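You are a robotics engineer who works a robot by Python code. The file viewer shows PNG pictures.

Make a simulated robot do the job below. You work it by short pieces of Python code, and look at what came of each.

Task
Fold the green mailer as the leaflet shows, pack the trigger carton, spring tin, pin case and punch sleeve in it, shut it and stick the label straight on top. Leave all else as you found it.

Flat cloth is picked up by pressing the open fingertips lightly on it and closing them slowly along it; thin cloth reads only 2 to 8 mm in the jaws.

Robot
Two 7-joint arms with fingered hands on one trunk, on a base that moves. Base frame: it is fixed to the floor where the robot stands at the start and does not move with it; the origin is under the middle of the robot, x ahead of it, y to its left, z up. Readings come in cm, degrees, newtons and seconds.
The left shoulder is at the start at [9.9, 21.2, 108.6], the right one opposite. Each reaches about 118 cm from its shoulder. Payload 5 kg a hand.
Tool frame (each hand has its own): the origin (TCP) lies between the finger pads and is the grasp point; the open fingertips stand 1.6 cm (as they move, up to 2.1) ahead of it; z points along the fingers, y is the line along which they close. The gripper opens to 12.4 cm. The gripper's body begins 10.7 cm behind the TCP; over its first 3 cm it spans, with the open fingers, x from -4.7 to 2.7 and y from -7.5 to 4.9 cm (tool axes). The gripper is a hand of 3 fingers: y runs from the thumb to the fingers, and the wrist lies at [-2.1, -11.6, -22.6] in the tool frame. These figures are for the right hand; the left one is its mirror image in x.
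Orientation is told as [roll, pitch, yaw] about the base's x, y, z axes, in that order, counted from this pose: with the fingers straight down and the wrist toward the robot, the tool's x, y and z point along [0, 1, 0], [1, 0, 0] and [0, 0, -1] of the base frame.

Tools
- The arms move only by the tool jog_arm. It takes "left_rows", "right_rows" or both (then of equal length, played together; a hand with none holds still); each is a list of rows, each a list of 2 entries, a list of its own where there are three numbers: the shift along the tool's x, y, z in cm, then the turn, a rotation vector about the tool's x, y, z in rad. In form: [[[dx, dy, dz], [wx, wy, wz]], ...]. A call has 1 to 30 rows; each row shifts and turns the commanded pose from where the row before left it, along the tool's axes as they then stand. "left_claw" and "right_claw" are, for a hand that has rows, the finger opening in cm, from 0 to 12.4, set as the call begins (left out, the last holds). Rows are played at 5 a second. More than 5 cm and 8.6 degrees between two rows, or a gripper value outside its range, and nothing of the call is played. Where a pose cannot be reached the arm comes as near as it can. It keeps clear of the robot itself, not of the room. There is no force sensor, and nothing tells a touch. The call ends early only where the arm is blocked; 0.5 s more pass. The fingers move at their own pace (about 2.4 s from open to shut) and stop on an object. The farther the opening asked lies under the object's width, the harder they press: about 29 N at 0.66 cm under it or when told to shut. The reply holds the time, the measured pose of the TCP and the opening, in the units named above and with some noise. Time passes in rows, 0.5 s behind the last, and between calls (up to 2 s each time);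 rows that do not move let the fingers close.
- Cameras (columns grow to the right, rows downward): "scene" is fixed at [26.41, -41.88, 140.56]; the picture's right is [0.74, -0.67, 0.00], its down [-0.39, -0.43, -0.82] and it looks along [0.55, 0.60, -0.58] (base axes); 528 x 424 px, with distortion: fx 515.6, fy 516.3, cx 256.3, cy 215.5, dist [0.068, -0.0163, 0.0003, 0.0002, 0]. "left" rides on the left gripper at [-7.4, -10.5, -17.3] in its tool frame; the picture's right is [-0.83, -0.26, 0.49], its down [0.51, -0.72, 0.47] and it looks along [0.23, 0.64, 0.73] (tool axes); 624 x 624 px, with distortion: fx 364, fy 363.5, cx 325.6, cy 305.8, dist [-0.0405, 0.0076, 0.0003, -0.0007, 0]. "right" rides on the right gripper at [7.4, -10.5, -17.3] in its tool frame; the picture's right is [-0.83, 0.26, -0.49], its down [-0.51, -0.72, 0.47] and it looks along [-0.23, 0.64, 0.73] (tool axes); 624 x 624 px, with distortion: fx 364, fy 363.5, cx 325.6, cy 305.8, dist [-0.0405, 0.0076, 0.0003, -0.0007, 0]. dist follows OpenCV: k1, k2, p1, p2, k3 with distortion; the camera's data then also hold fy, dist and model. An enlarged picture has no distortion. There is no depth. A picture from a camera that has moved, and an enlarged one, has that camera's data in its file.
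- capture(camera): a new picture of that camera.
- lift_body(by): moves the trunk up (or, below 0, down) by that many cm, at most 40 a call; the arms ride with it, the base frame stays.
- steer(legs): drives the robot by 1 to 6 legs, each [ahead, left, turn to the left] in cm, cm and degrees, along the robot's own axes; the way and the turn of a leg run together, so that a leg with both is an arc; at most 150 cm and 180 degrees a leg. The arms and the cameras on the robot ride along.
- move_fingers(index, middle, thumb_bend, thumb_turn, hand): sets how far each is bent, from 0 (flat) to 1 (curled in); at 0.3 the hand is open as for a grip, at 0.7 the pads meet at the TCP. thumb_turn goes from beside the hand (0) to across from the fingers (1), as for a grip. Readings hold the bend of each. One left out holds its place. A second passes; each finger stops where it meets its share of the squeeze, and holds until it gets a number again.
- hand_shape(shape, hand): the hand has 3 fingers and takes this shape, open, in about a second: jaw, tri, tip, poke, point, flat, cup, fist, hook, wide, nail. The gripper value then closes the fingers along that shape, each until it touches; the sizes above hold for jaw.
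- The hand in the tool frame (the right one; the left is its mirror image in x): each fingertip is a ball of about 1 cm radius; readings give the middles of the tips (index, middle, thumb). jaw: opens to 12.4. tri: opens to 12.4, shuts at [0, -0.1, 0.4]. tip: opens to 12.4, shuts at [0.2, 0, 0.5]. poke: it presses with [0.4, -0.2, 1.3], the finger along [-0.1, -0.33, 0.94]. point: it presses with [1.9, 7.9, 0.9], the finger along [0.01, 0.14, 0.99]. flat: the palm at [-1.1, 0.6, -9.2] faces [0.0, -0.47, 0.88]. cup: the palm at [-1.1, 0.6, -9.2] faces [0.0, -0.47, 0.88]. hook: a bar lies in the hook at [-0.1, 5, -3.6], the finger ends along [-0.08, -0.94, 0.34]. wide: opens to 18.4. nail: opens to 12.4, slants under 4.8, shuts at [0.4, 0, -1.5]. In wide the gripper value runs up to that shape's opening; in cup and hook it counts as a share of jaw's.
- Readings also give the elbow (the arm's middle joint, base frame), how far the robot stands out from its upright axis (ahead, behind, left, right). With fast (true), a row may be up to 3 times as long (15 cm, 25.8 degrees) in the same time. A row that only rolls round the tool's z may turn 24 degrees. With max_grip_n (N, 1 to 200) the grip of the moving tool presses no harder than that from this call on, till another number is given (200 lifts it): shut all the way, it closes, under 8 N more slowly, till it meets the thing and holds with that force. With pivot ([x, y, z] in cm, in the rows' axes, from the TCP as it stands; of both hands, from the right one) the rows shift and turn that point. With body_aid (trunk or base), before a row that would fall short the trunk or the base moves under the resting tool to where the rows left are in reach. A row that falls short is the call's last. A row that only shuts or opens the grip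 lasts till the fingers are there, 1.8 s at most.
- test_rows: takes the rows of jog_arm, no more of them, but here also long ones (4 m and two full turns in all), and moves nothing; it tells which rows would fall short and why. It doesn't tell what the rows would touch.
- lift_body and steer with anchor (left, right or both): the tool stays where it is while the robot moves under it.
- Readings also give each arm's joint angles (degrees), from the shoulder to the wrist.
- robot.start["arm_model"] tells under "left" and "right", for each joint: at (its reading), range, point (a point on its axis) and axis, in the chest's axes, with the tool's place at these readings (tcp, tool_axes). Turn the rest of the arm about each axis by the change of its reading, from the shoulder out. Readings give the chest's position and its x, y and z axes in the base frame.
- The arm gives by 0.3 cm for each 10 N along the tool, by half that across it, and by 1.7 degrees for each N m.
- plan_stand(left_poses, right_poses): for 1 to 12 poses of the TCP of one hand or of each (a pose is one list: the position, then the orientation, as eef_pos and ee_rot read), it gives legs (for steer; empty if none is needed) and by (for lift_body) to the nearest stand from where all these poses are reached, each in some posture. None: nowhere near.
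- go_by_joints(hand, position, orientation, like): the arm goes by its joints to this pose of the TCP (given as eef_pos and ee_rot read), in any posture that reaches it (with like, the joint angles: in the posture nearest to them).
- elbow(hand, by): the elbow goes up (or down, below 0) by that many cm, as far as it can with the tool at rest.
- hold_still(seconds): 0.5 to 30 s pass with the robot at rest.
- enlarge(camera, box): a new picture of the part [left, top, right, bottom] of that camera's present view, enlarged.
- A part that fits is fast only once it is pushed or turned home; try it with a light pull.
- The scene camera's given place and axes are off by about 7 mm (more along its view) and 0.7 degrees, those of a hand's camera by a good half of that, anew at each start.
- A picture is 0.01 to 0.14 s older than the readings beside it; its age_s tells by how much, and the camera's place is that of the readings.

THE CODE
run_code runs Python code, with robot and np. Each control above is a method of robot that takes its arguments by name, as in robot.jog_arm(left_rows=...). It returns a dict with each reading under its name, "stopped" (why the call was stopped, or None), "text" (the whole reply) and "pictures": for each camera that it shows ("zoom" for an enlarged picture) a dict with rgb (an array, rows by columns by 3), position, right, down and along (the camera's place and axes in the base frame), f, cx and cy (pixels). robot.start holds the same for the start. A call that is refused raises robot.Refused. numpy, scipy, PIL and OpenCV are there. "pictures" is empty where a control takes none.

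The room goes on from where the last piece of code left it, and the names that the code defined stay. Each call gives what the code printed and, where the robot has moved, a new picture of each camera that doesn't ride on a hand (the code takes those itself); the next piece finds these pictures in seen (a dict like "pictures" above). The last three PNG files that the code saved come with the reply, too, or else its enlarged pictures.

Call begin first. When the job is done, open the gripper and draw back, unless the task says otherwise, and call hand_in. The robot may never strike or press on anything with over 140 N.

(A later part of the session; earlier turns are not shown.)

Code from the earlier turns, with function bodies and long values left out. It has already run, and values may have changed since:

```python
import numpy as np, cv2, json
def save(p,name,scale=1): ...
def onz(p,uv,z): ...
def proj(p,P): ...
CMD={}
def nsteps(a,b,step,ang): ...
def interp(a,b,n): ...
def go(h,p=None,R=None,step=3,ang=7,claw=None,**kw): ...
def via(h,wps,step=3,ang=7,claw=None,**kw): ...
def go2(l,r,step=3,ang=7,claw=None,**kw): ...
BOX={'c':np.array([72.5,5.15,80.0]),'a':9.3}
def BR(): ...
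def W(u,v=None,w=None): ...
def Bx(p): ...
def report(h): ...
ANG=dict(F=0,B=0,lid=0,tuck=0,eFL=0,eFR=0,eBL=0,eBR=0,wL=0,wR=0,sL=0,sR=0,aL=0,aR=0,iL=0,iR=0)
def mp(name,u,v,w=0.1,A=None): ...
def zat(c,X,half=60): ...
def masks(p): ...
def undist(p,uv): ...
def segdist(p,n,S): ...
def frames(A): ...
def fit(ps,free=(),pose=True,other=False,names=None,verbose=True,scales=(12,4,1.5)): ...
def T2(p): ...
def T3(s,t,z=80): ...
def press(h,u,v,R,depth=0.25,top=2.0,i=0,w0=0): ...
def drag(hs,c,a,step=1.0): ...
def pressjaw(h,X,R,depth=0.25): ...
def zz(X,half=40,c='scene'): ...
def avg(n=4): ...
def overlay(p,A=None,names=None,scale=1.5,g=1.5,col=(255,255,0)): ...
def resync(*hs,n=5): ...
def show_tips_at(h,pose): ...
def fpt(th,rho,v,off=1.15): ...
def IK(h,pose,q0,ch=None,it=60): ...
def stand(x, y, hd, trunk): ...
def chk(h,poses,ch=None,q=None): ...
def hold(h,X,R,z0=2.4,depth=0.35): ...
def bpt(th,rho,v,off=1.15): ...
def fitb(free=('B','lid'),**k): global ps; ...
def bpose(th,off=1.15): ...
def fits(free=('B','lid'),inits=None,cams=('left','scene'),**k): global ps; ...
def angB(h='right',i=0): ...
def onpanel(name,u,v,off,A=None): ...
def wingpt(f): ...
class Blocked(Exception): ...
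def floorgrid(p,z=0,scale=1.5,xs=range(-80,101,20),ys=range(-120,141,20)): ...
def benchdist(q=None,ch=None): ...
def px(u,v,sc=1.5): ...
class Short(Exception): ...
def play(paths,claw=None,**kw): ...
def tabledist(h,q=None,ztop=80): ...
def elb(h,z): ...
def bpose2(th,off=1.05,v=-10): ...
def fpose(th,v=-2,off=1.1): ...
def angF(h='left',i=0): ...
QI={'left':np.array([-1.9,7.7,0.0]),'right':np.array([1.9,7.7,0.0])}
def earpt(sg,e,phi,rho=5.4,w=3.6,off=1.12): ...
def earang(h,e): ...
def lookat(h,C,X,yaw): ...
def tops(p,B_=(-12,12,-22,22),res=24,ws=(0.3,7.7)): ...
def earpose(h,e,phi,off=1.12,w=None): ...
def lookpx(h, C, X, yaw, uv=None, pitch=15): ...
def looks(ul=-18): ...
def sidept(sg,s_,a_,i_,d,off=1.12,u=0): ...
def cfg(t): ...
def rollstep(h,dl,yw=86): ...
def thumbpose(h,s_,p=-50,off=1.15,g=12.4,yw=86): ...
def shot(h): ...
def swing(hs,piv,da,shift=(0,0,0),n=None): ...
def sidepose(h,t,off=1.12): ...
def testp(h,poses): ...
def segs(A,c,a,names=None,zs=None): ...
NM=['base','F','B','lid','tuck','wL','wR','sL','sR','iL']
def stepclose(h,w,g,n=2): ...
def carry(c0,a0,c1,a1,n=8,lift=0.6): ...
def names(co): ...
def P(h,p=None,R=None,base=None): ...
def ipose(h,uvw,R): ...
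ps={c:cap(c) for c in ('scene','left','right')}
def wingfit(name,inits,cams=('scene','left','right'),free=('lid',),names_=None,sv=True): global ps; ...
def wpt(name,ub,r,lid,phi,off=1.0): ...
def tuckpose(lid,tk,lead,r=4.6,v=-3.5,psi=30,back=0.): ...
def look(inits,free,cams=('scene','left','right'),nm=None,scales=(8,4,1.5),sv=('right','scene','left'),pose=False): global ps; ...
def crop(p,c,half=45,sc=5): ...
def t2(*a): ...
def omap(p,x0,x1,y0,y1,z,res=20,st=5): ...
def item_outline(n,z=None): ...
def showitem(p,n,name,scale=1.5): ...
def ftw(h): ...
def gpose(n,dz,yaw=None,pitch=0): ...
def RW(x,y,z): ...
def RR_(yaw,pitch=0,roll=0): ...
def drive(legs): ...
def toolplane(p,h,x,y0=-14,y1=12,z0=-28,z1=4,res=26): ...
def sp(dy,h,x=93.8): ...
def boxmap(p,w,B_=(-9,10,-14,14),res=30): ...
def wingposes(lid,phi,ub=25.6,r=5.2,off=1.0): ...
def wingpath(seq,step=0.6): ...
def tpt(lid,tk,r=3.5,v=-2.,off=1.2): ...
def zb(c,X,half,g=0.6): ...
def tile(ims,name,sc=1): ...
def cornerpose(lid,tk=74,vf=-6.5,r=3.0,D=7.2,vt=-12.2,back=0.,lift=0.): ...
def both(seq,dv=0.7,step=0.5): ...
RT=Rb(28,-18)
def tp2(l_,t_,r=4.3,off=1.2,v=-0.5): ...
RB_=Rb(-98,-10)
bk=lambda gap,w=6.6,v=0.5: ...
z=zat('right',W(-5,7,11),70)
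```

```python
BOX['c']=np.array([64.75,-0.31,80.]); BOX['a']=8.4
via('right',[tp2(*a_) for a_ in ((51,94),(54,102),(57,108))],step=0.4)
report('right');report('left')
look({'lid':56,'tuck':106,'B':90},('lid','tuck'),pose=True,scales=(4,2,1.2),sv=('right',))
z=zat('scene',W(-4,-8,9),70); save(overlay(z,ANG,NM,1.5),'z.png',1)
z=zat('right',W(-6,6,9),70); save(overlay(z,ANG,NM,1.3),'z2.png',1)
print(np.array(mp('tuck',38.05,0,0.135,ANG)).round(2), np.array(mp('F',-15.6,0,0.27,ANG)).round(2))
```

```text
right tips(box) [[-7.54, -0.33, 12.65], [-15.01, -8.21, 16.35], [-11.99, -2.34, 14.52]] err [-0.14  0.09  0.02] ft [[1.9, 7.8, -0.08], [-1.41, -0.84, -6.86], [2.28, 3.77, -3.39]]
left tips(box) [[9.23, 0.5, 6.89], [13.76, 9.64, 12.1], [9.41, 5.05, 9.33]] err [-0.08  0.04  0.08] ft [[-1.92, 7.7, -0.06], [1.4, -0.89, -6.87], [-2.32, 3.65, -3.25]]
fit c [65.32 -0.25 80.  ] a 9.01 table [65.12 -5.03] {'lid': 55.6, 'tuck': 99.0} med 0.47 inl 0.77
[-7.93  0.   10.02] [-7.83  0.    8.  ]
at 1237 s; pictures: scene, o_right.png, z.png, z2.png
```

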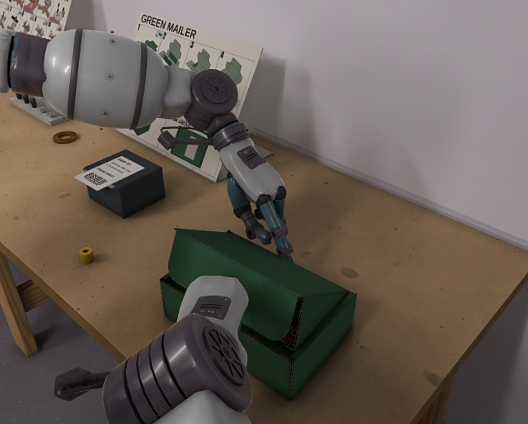

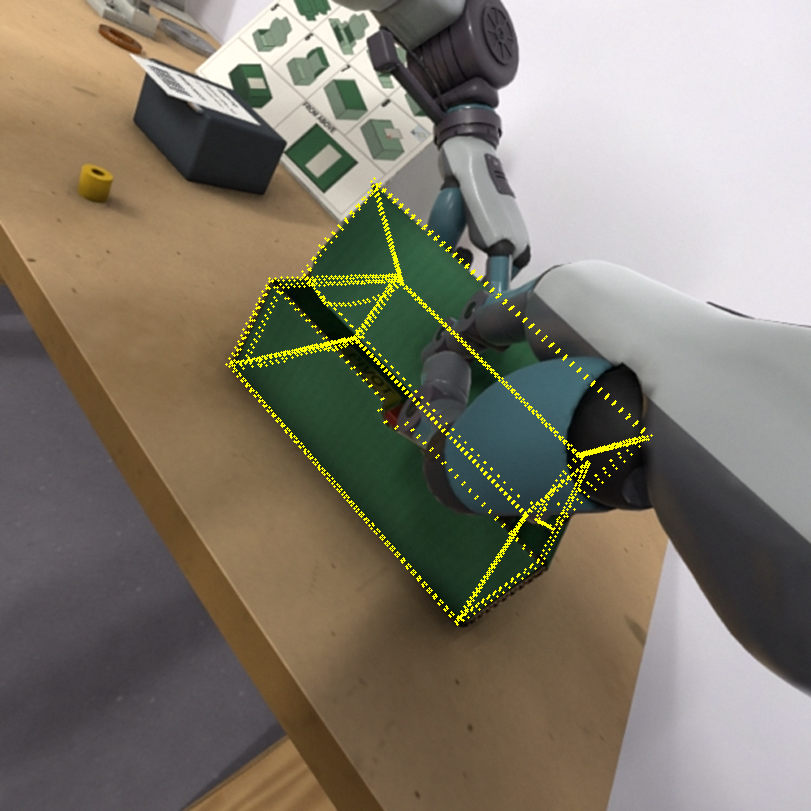

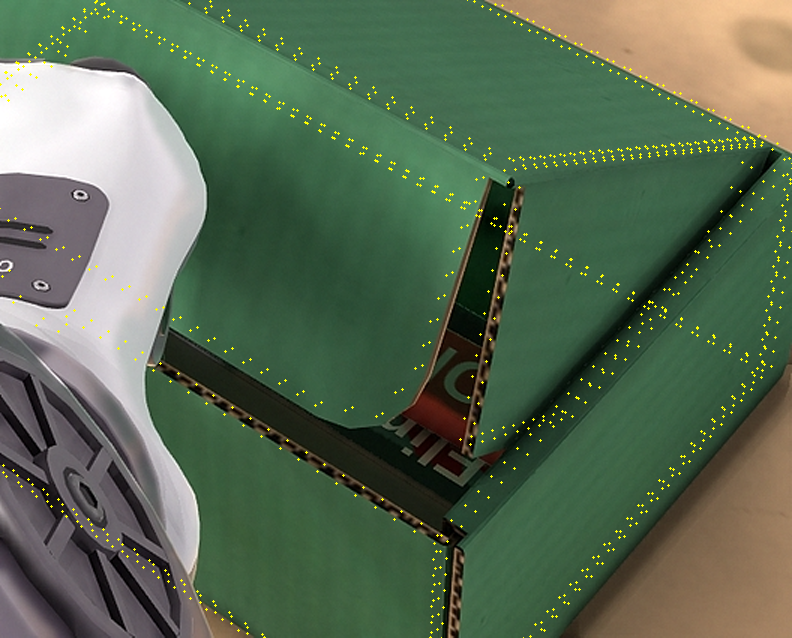

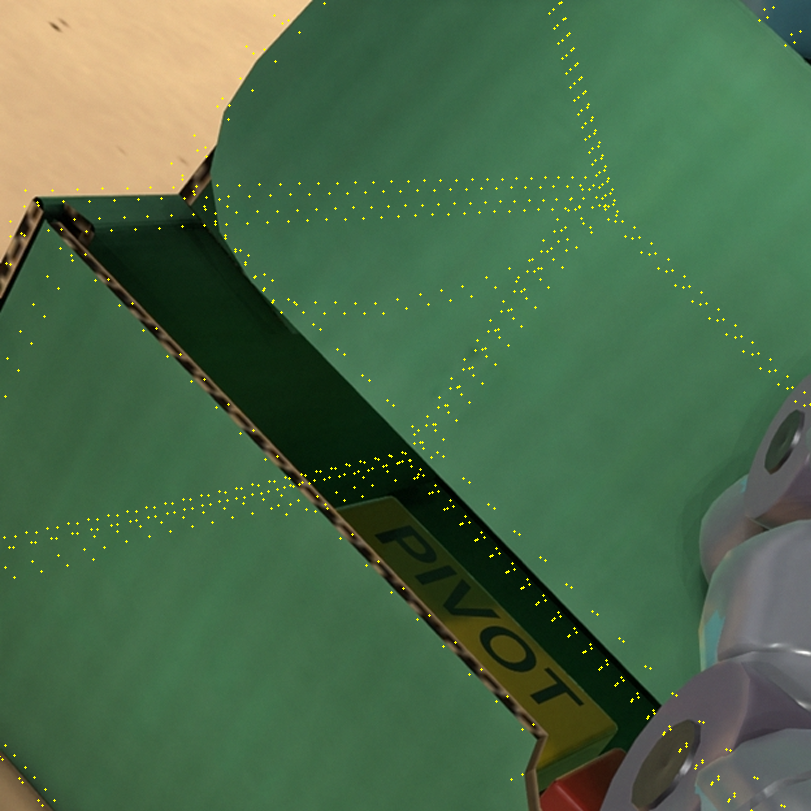

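```python
via('right',[tp2(*a_) for a_ in ((57,107),(59,110))],step=0.3)
report('right');report('left')
look({'lid':58,'tuck':108,'B':90},('lid','tuck'),pose=True,scales=(4,2,1.2),sv=())
z=zat('scene',W(-5,-9,8.5),50); save(overlay(z,ANG,['tuck','F'],1.8),'z.png',1)
z=zat('right',W(-6,6,8.5),70); save(overlay(z,ANG,['tuck','F'],1.3),'z2.png',1)
print(np.array(mp('tuck',38.05,0,0.135,ANG)).round(2))
```

```text
right tips(box) [[-7.53, -0.25, 12.09], [-15.06, -8.09, 15.73], [-11.99, -2.25, 13.89]] err [-0.13  0.14  0.  ] ft [[1.93, 7.84, -0.15], [-1.41, -0.84, -6.86], [2.28, 3.77, -3.39]]
left tips(box) [[8.69, 0.36, 6.75], [13.31, 9.55, 12.07], [8.93, 5.01, 9.29]] err [-0.05  0.08  0.05] ft [[-1.92, 7.79, 0.05], [1.4, -0.89, -6.87], [-2.32, 3.65, -3.25]]
fit c [65.52 -0.23 80.  ] a 9.05 table [65.32 -5.03] {'lid': 56.7, 'tuck': 119.7} med 0.46 inl 0.75
[-5.45  0.    9.11]
at 1239 s; pictures: scene, z.png, z2.png
```

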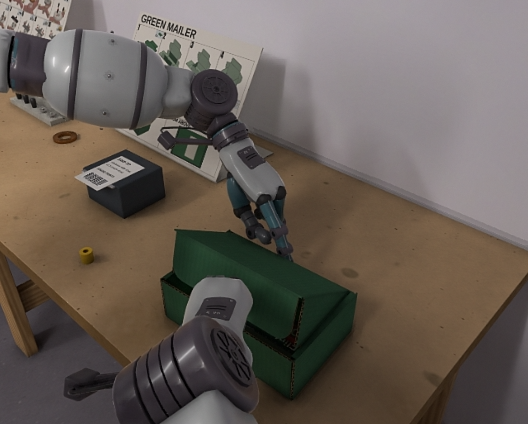

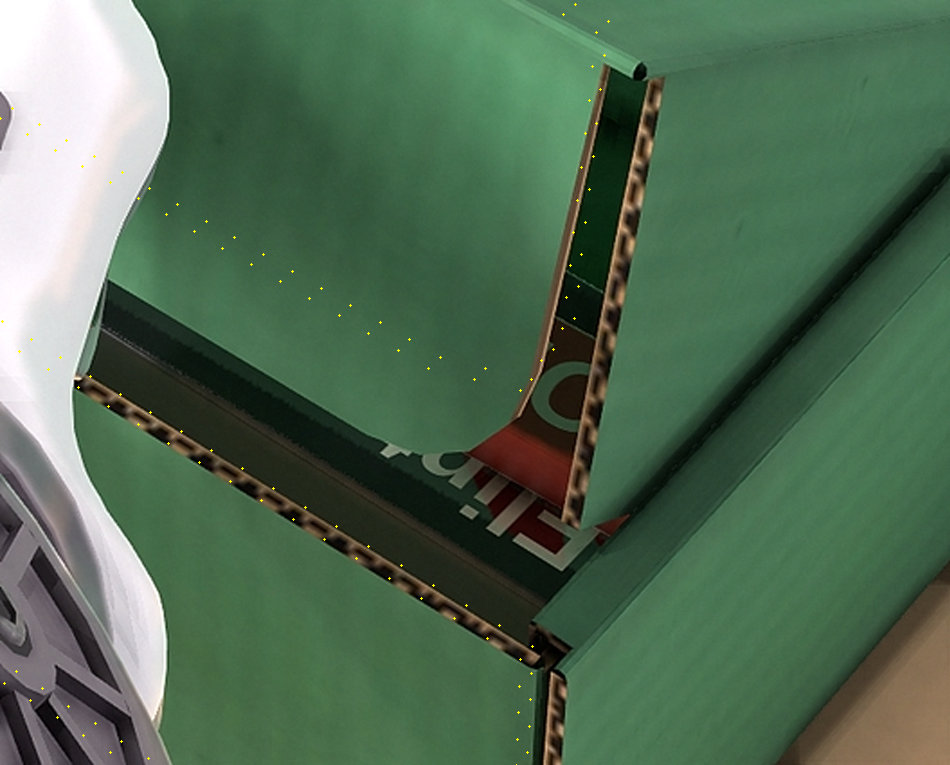

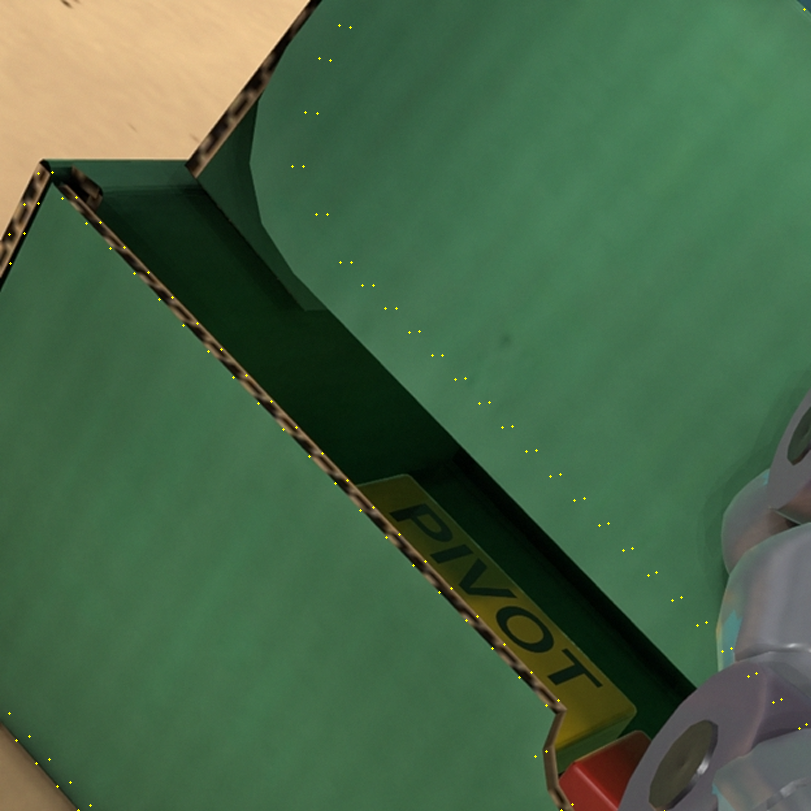

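```python
zs=zat('scene',W(-5,-9,8.5),50); zr=zat('right',W(-6,6,8.5),70)
def uw_line(p,uv,sc):
    # ray in the box's (u,w) plane
    c=Bx(p['position']); X=onz(p,((uv[0]+0.5)/sc-0.5,(uv[1]+0.5)/sc-0.5),88.); d=Bx(X)-c
    return c[[0,2]],d[[0,2]]/np.linalg.norm(d[[0,2]])
def cross_uw(a,b):
    (c1,d1),(c2,d2)=a,b; t=np.linalg.solve(np.stack([d1,-d2],1),c2-c1); return (c1+t[0]*d1).round(2), round(float(np.degrees(np.arccos(abs(d1@d2)))),1)
print('tuck edge',cross_uw(uw_line(zs,(250,365),1.8),uw_line(zr,(500,490),1.3)))
print('front rim',cross_uw(uw_line(zs,(300,516),1.8),uw_line(zr,(300,438),1.3)))
for ph in (100,104,108,112):
    A=dict(ANG); A['tuck']=ph; X=W(*mp('tuck',38.05,-7,0.0,A)); X2=W(*mp('tuck',38.05,6,0.0,A))
    print(ph,np.array(mp('tuck',38.05,0,0.0,A)).round(2),(np.array(proj(zs,X[None]))[0,:2]*1.8).round(),(np.array(proj(zr,X2[None]))[0,:2]*1.3).round())
```

```text
tuck edge (array([-7.19,  9.29]), 24.0)
front rim (array([-8.03,  8.07]), 22.1)
100 [-7.98  0.    9.75] [235. 388.] [370. 357.]
104 [-7.51  0.    9.55] [256. 377.] [384. 365.]
108 [-7.03  0.    9.39] [277. 365.] [400. 370.]
112 [-6.54  0.    9.27] [299. 350.] [417. 374.]
at 1239 s; pictures: 1961_zoom.png, 1964_zoom.png
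```

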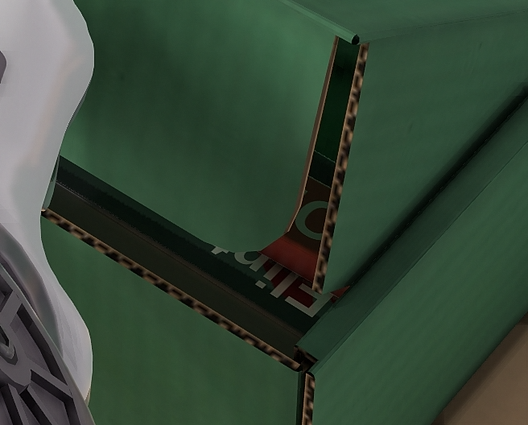

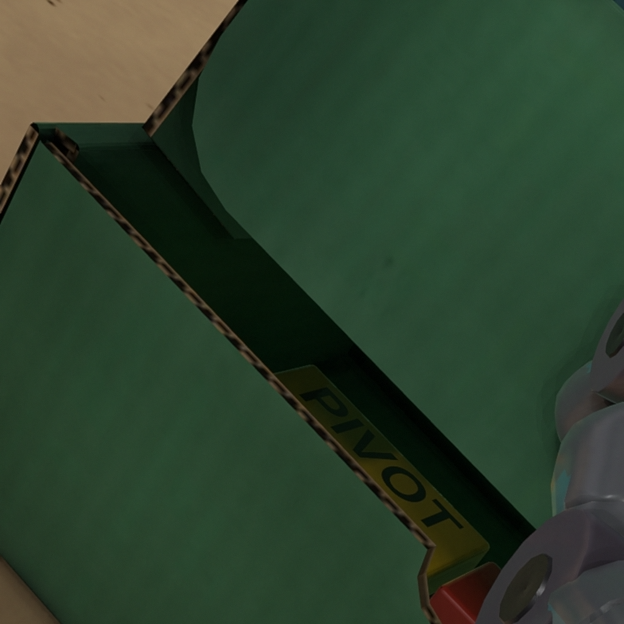

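```python
ANG['tuck']=106.5
via('right',[tp2(*a_) for a_ in ((62,108),(66,107.5),(70,107))],step=0.3)
report('right');report('left')
look({'lid':66,'tuck':105,'B':90},('lid',),pose=True,scales=(4,2,1.2),sv=('right',))
z=zat('scene',W(-5,-9,8.5),50); save(overlay(z,ANG,['tuck','F'],1.8),'z.png',1)
z=zat('right',W(-6,6,8.5),70); save(overlay(z,ANG,['tuck','F'],1.3),'z2.png',1)
```

```text
right tips(box) [[-7.9, -0.26, 9.16], [-15.59, -7.98, 12.9], [-12.49, -2.16, 11.03]] err [0.02 0.24 0.06] ft [[1.8, 7.89, -0.07], [-1.41, -0.84, -6.86], [2.28, 3.77, -3.39]]
left tips(box) [[8.47, 0.35, 6.79], [13.12, 9.55, 12.08], [8.72, 5.01, 9.31]] err [-0.05  0.06  0.06] ft [[-1.92, 7.79, 0.05], [1.4, -0.89, -6.87], [-2.32, 3.65, -3.25]]
fit c [65.52 -0.43 80.  ] a 9.22 table [65.32 -5.23] {'lid': 62.3} med 1.29 inl 0.56
at 1242 s; pictures: scene, o_right.png, z.png, z2.png
```

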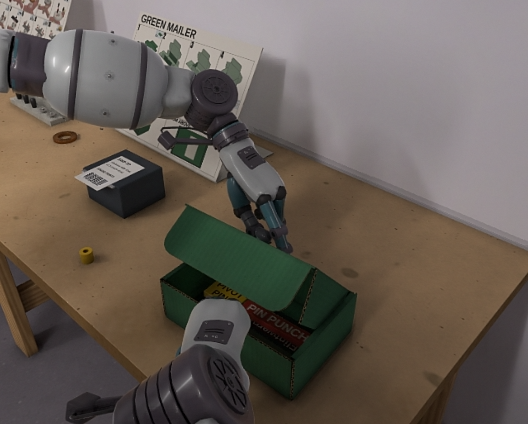

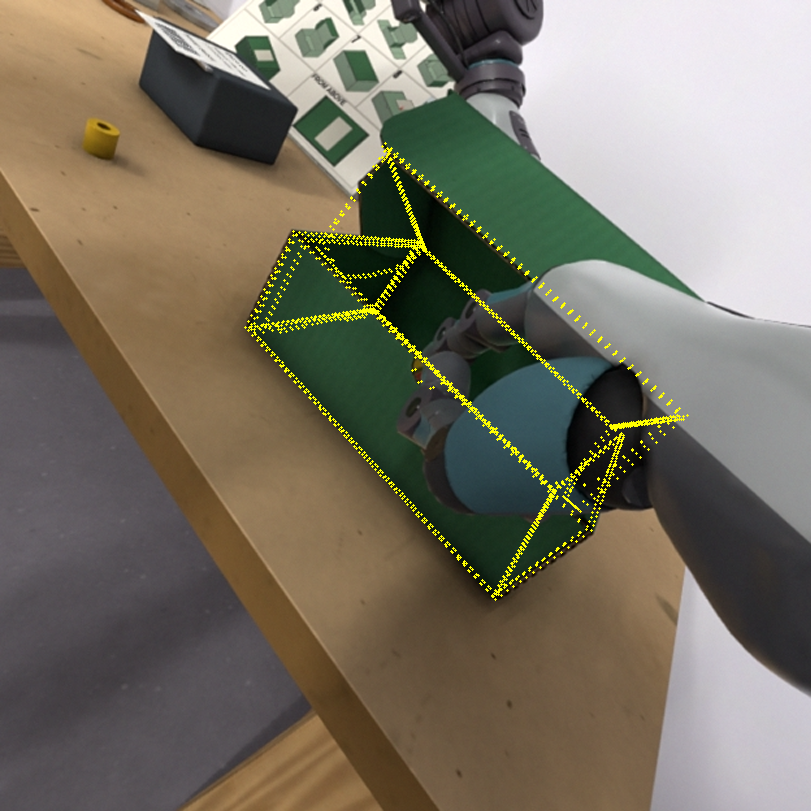

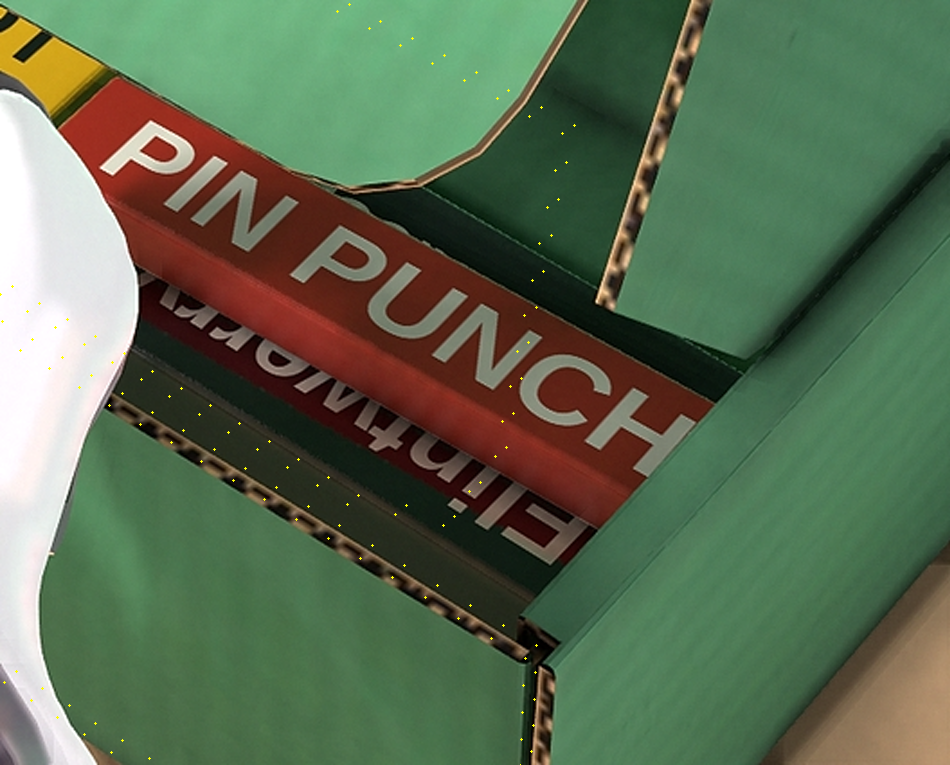

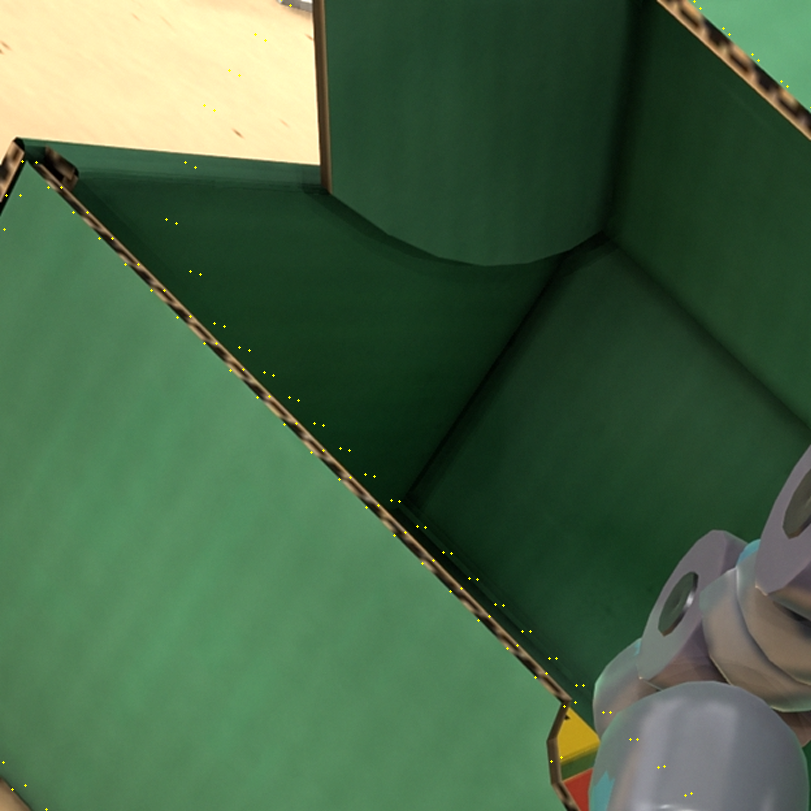

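```python
go('right',*ipose('right',(-13,-1,10.5),RT),step=1.2)
go('right',*ipose('right',(-14,-2,17),RT),step=2.5)
via('left',[ipose('left',(10.5,0.5,8),RB_),ipose('left',(9.5,0.5,14),RB_)],step=1.5)
look({'lid':44,'tuck':69,'B':90},('lid','tuck'),pose=True,scales=(8,4,2,1.2))
```

```text
fit c [65.42 -0.31 80.  ] a 9.47 table [65.22 -5.1 ] {'lid': 42.7, 'tuck': 76.0} med 0.64 inl 0.71
at 1246 s; pictures: scene, o_right.png, o_scene.png, o_left.png
```

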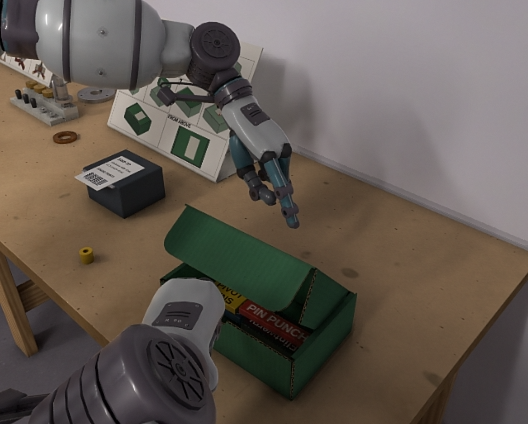

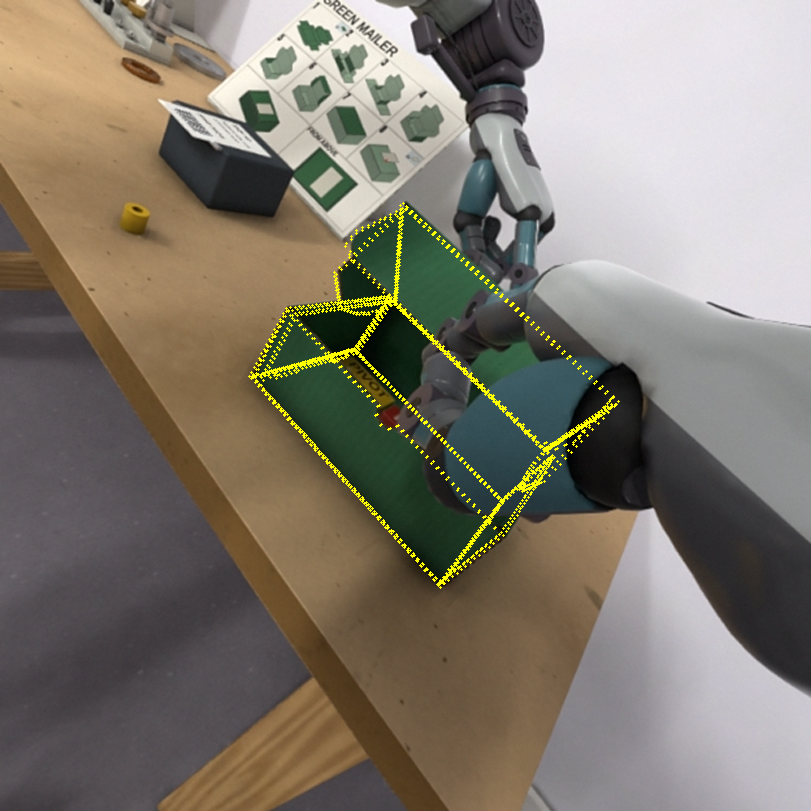

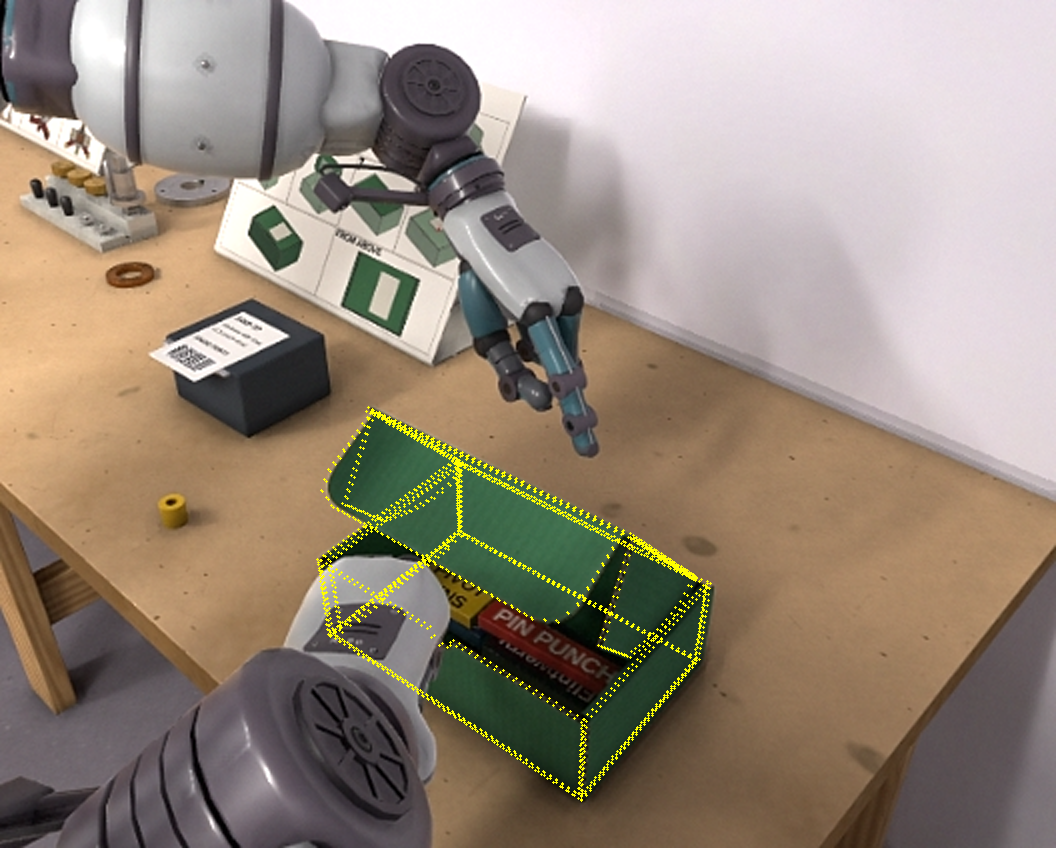

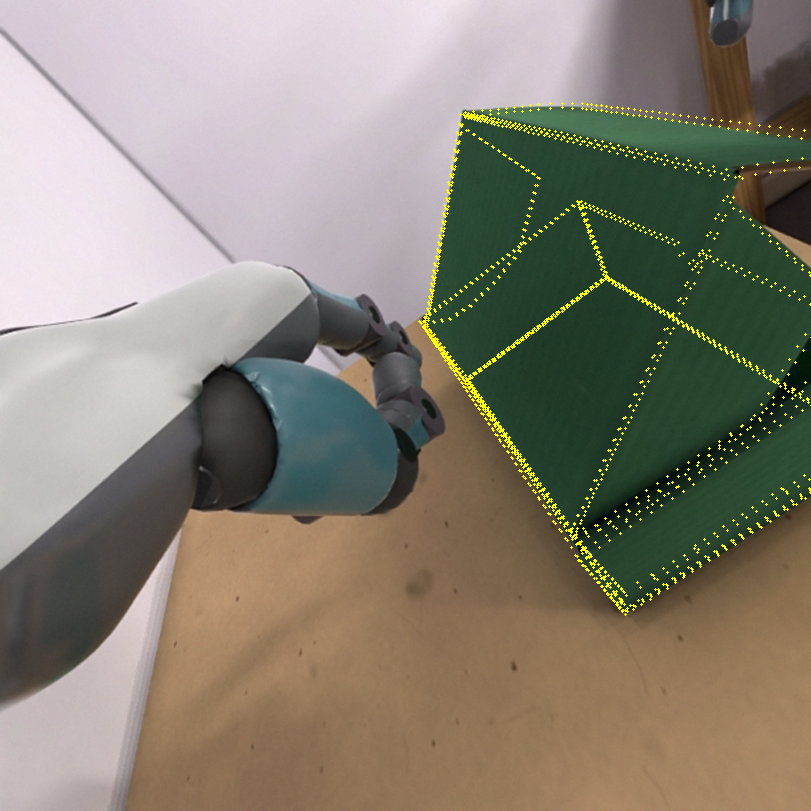

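```python
def lpt(lid,a_=5.5,v=0.,off=1.0):
    A=dict(ANG); A['lid']=lid
    return np.array(mp('lid',15.58+a_,v,-off,A))
def two(seq,step=0.35,r=4.0,a_=5.5,offT=1.05):
    L={'left':[],'right':[]}; prev={h:CMD[h] for h in L}
    for l_,tk in seq:
        w={'left':ipose('left',lpt(l_,a_),RB_),'right':tp2(l_,tk,r,offT,-0.2)}
        n=max(nsteps(prev[h],w[h],step,3) for h in L)
        for h in L: L[h]+=interp(prev[h],w[h],n); prev[h]=w[h]
    play(L)
go('right',*tp2(42.7,76,4.0,4.0),step=2)
go2(ipose('left',lpt(42.7,off=1.8),RB_),tp2(42.7,76,4.0,1.8),step=1)
two([(42.7,76),(48,86),(53,96),(56,103),(58,107)])
report('left');report('right')
def gap():
    look({},('lid',),pose=True,scales=(6,3,1.2),nm=['base','F','B','lid','wL','wR','sL','sR'],sv=('left',))
    global zs,zr
    zs=zat('scene',W(-5,-9,8.5),50); zr=zat('right',W(-6,6,8.5),70)
    save(overlay(zs,ANG,['tuck','F'],1.8),'z.png',1); save(overlay(zr,ANG,['tuck','F'],1.3),'z2.png',1)
    print('model tip',np.array(mp('tuck',38.05,0,0.0,ANG)).round(2))
ANG.update(lid=57,tuck=106); gap()
```

```text
left tips(box) [[3.6, -0.02, 12.03], [8.32, 9.14, 17.25], [3.88, 4.64, 14.48]] err [-0.1   0.06  0.11] ft [[-1.91, 7.8, -0.02], [1.4, -0.89, -6.87], [-2.32, 3.65, -3.25]]
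right tips(box) [[-7.33, 0.09, 12.81], [-15.07, -7.59, 16.51], [-12.0, -1.8, 14.48]] err [-0.18  0.27  0.15] ft [[1.8, 7.89, -0.07], [-1.41, -0.84, -6.86], [2.29, 3.66, -3.23]]
fit c [65.78 -0.29 80.  ] a 9.51 table [65.58 -5.11] {'lid': 58.5} med 1.14 inl 0.62
model tip [-7.31  0.    9.  ]
at 1253 s; pictures: scene, o_left.png, z.png, z2.png
```

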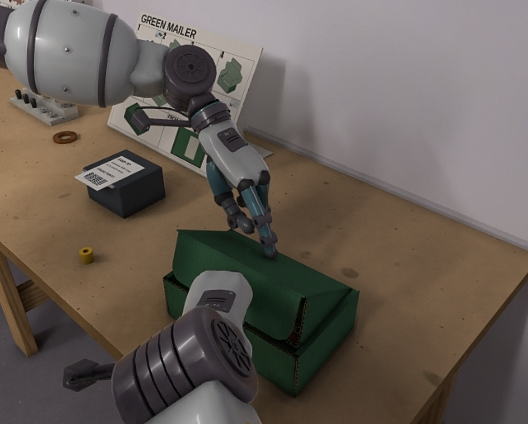

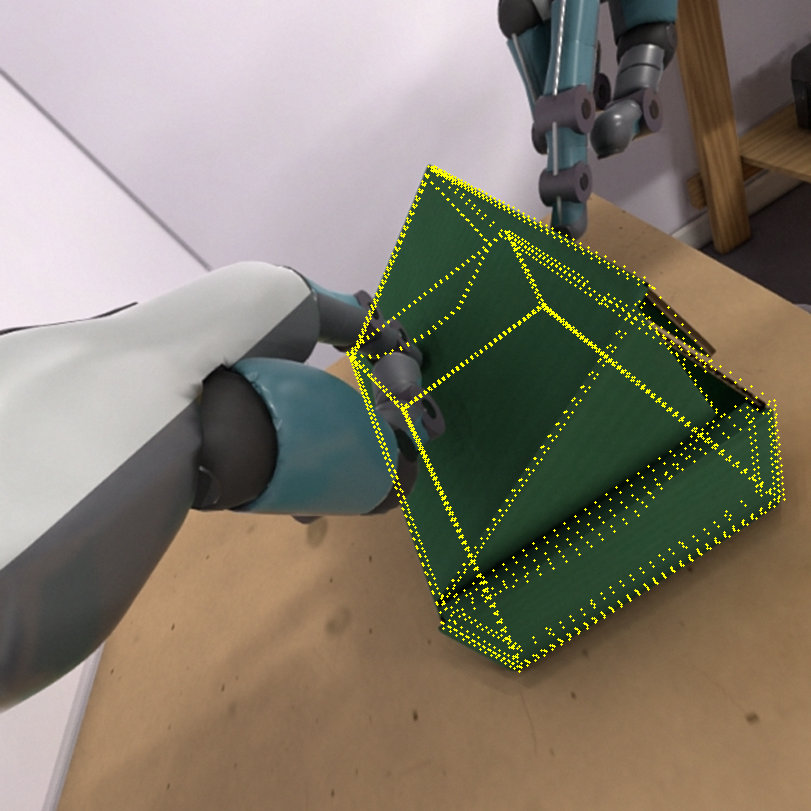

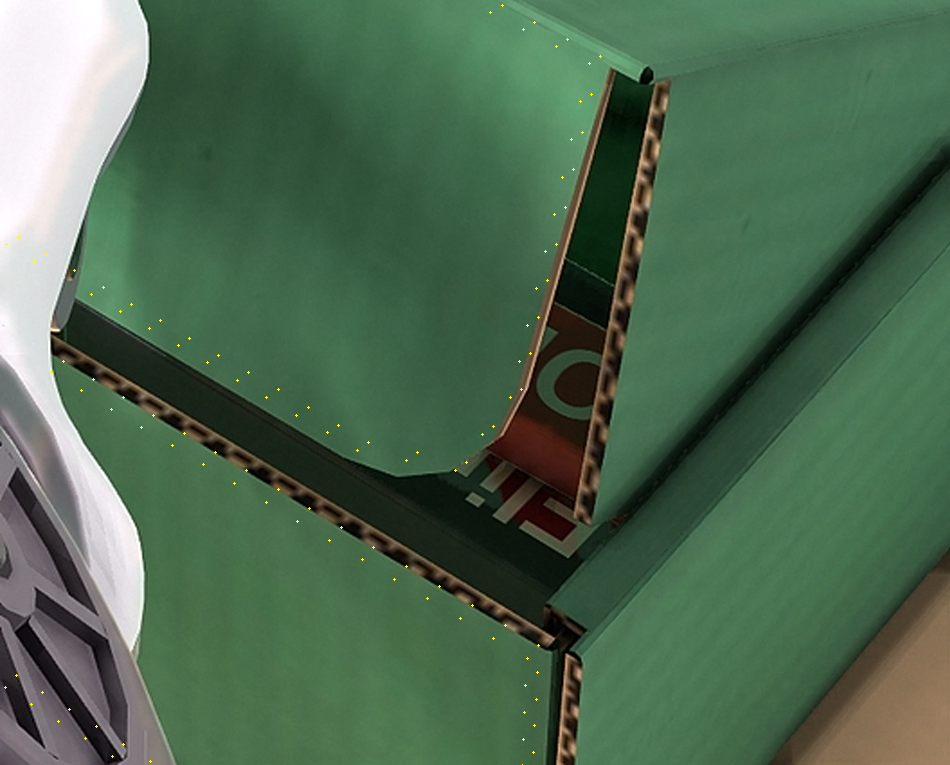

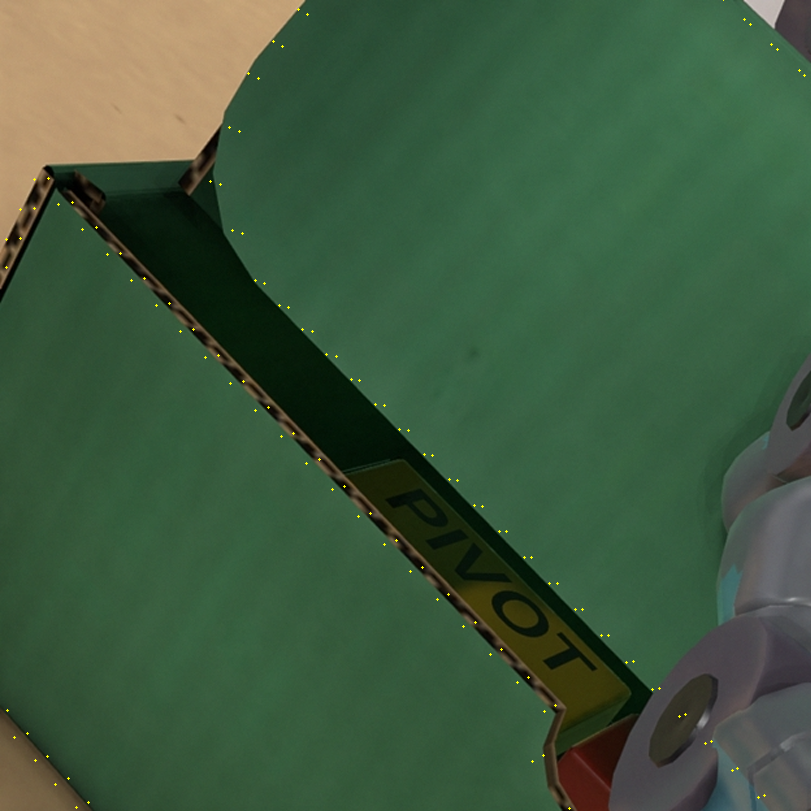

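```python
print('tuck edge',cross_uw(uw_line(zs,(200,372.6),1.8),uw_line(zr,(450,482),1.3)))
print('front rim',cross_uw(uw_line(zs,(300,492.5),1.8),uw_line(zr,(300,432),1.3)))
report('left');report('right')
print(lpt(58.5).round(2),tpt(58.5,103,4.0,-0.2,1.05).round(2),tpt(58.5,107,4.0,-0.2,1.05).round(2),tpt(63,107,4.0,-0.2,1.05).round(2),tpt(68,107,4.0,-0.2,1.05).round(2))
```

```text
tuck edge (array([-7.67,  9.21]), 22.3)
front rim (array([-7.67,  8.01]), 20.8)
left tips(box) [[3.24, 0.02, 12.03], [7.97, 9.18, 17.25], [3.53, 4.68, 14.48]] err [-0.1   0.06  0.11] ft [[-1.91, 7.8, -0.02], [1.4, -0.89, -6.87], [-2.32, 3.65, -3.25]]
right tips(box) [[-7.69, 0.15, 12.81], [-15.43, -7.53, 16.51], [-12.36, -1.74, 14.48]] err [-0.18  0.27  0.15] ft [[1.8, 7.89, -0.07], [-1.41, -0.84, -6.86], [2.29, 3.66, -3.23]]
[ 3.66  0.   11.83] [-7.63 -0.2  12.52] [-7.39 -0.2  12.36] [-7.69 -0.2  11.16] [-7.91 -0.2   9.8 ]
at 1253 s; pictures: none, as the robot has not moved
```

```python
BOX['c']=BOX['c']+BR()@np.array([0.25,0,0])
report('left')
via('left',[ipose('left',lpt(58.5,a_,off=0.95),RB_) for a_ in (5.5,4.5,3.3)],step=0.3)
two([(59,107.5)],r=4.3,a_=3.3,offT=0.95,step=0.2)
report('left');report('right')
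ANG.update(lid=58,tuck=106); gap()
```

```text
left tips(box) [[2.99, 0.02, 12.03], [7.72, 9.18, 17.25], [3.28, 4.68, 14.48]] err [-0.1   0.06  0.11] ft [[-1.91, 7.8, -0.02], [1.4, -0.89, -6.87], [-2.32, 3.65, -3.25]]
left tips(box) [[5.48, 0.07, 10.64], [10.11, 9.22, 15.88], [5.67, 4.72, 13.13]] err [-0.15  0.13 -0.05] ft [[-1.81, 7.77, 0.02], [1.4, -0.89, -6.87], [-2.32, 3.65, -3.25]]
right tips(box) [[-7.31, 0.23, 12.3], [-14.93, -7.49, 15.94], [-11.86, -1.7, 13.91]] err [-0.04  0.38  0.17] ft [[1.89, 7.83, -0.16], [-1.41, -0.84, -6.86], [2.29, 3.66, -3.23]]
fit c [66.27 -0.07 80.  ] a 9.79 table [66.08 -4.92] {'lid': 59.1} med 1.75 inl 0.53
model tip [-7.32  0.    8.83]
at 1257 s; pictures: scene, o_left.png, z.png, z2.png
```

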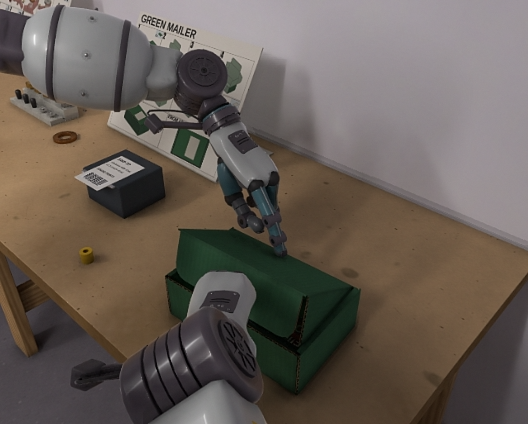

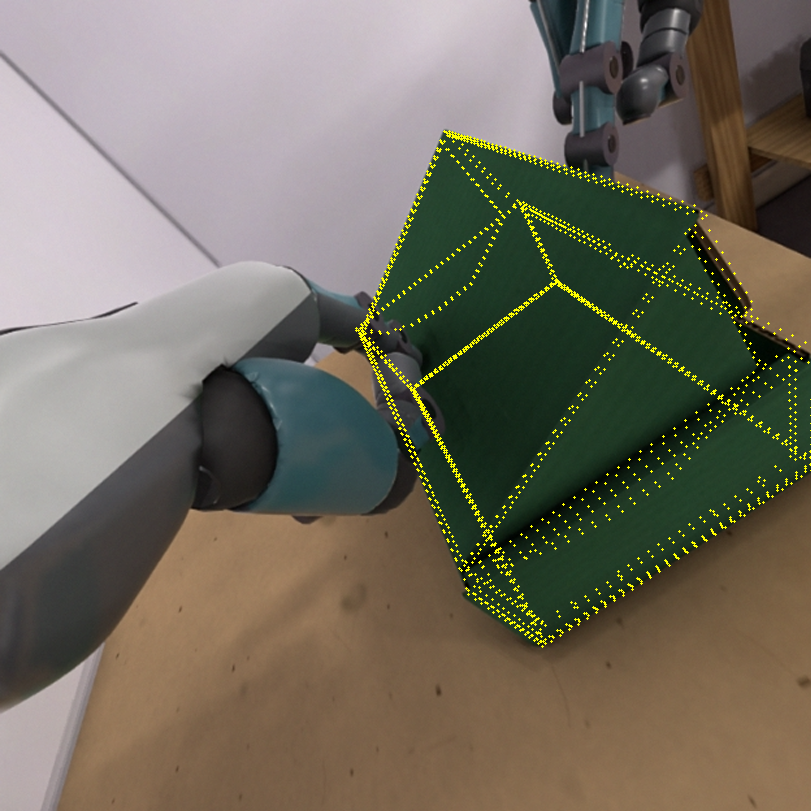

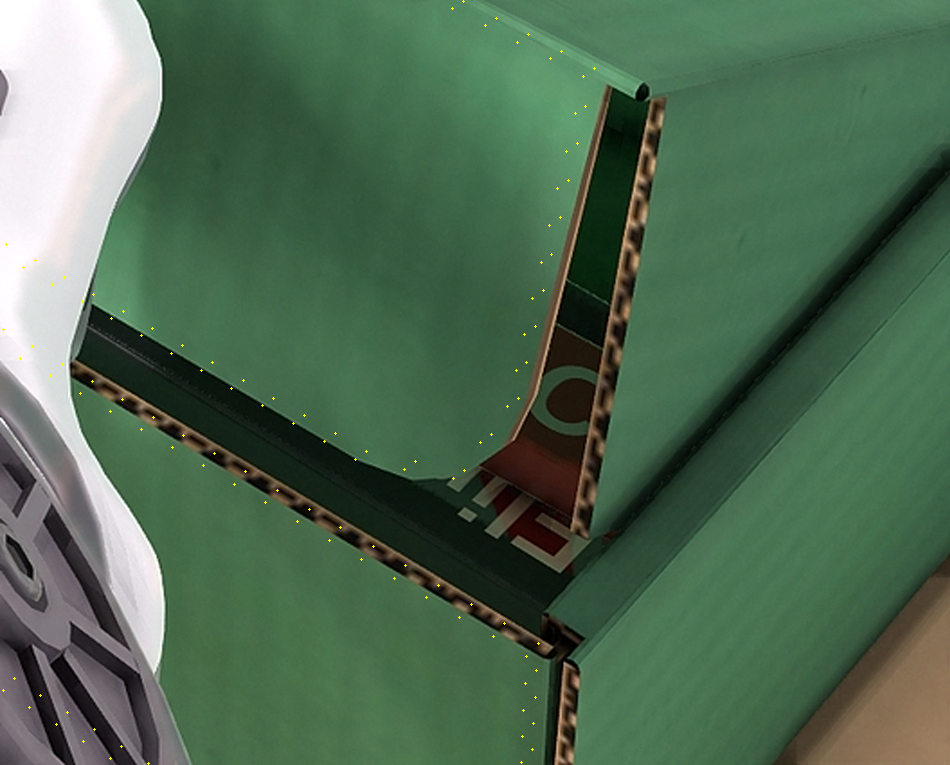

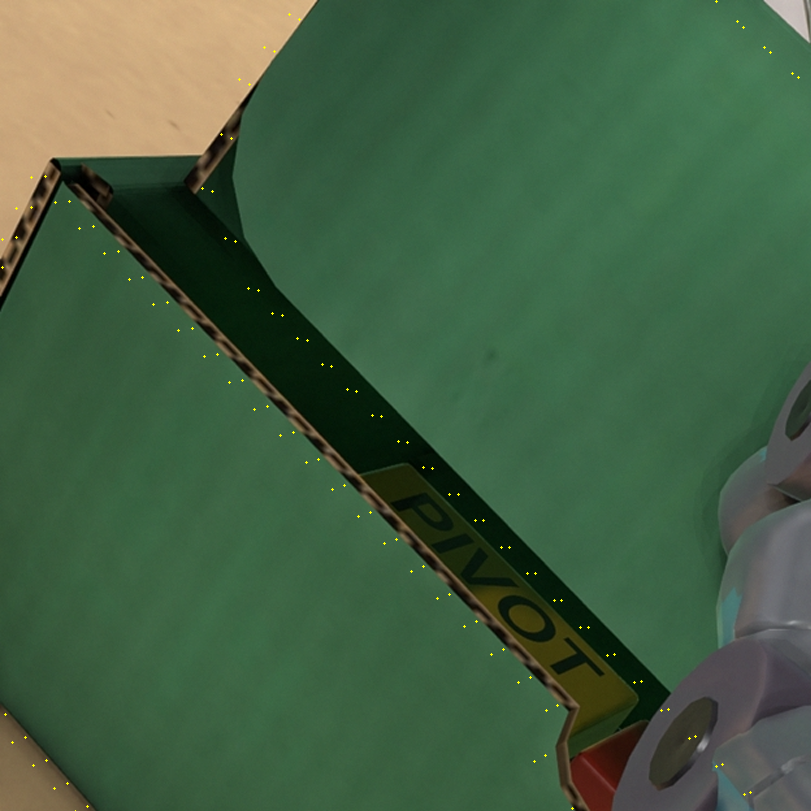

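```python
print('tuck edge',cross_uw(uw_line(zs,(200,367.5),1.8),uw_line(zr,(450,466.5),1.3)))
print('front rim',cross_uw(uw_line(zs,(300,502),1.8),uw_line(zr,(300,420),1.3)))
tile([zb('right',W(-7.75,9,1),70),zb('left',W(0,12,1),130)],'a.png')
```

```text
tuck edge (array([-7.68,  9.37]), 22.5)
front rim (array([-8.09,  8.43]), 21.1)
at 1257 s; pictures: a.png
```

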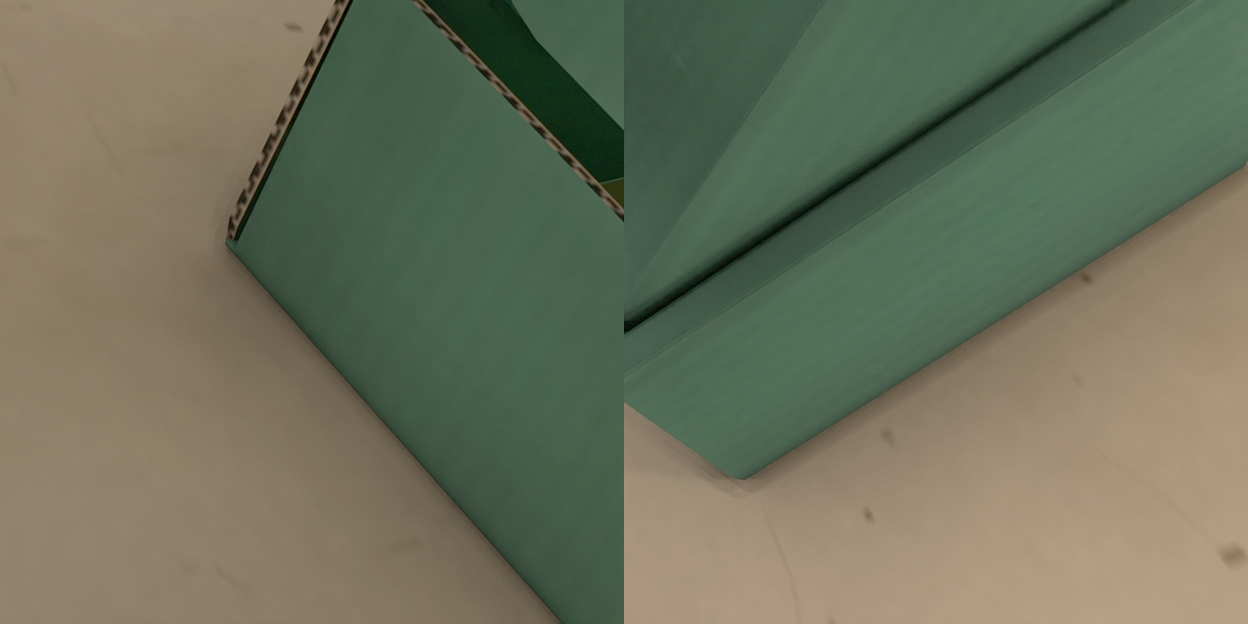

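```python
def rot_uw(p,deg,c=(7.7,7.95)):
    a_=np.radians(deg); du,dw=p[0]-c[0],p[2]-c[1]
    return np.array([c[0]+du*np.cos(a_)-dw*np.sin(a_),p[1],c[1]+du*np.sin(a_)+dw*np.cos(a_)])
def tipcmd(h): p_,R_=CMD[h]; return Bx(p_+R_@QI[h])
def swing2(dl,dr,exl=(0,0,0),exr=(0,0,0),n=6):
    l0,r0=tipcmd('left'),tipcmd('right'); L={'left':[],'right':[]}
    for k in range(1,n+1):
        f_=k/n
        L['left'].append(ipose('left',rot_uw(l0,dl*f_)+f_*np.array(exl),CMD['left'][1]))
        L['right'].append(ipose('right',rot_uw(r0,dr*f_)+f_*np.array(exr),CMD['right'][1]))
    play(L)
print(tipcmd('left'),tipcmd('right'))
swing2(8,5.5,exl=(-0.5,0,0.25),exr=(0.1,0,0))
report('left');report('right')
ANG.update(lid=65,tuck=106); gap()
```

```text
[ 5.25 -0.17 10.67] [-7.64 -0.3  11.89]
left tips(box) [[4.33, -0.51, 10.69], [9.11, 8.8, 15.86], [4.65, 4.31, 13.12]] err [-0.05 -0.1   0.05] ft [[-1.9, 7.96, -0.01], [1.4, -0.89, -6.87], [-2.32, 3.65, -3.25]]
right tips(box) [[-8.05, 0.11, 10.5], [-15.59, -7.57, 14.33], [-12.49, -1.8, 12.28]] err [-0.18  0.33  0.04] ft [[1.95, 7.68, -0.04], [-1.41, -0.84, -6.86], [2.29, 3.66, -3.23]]
fit c [66.23 -0.24 80.  ] a 9.59 table [66.03 -5.09] {'lid': 64.3} med 1.23 inl 0.60
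model tip [-7.33  0.    7.46]
at 1259 s; pictures: scene, o_left.png, z.png, z2.png
```

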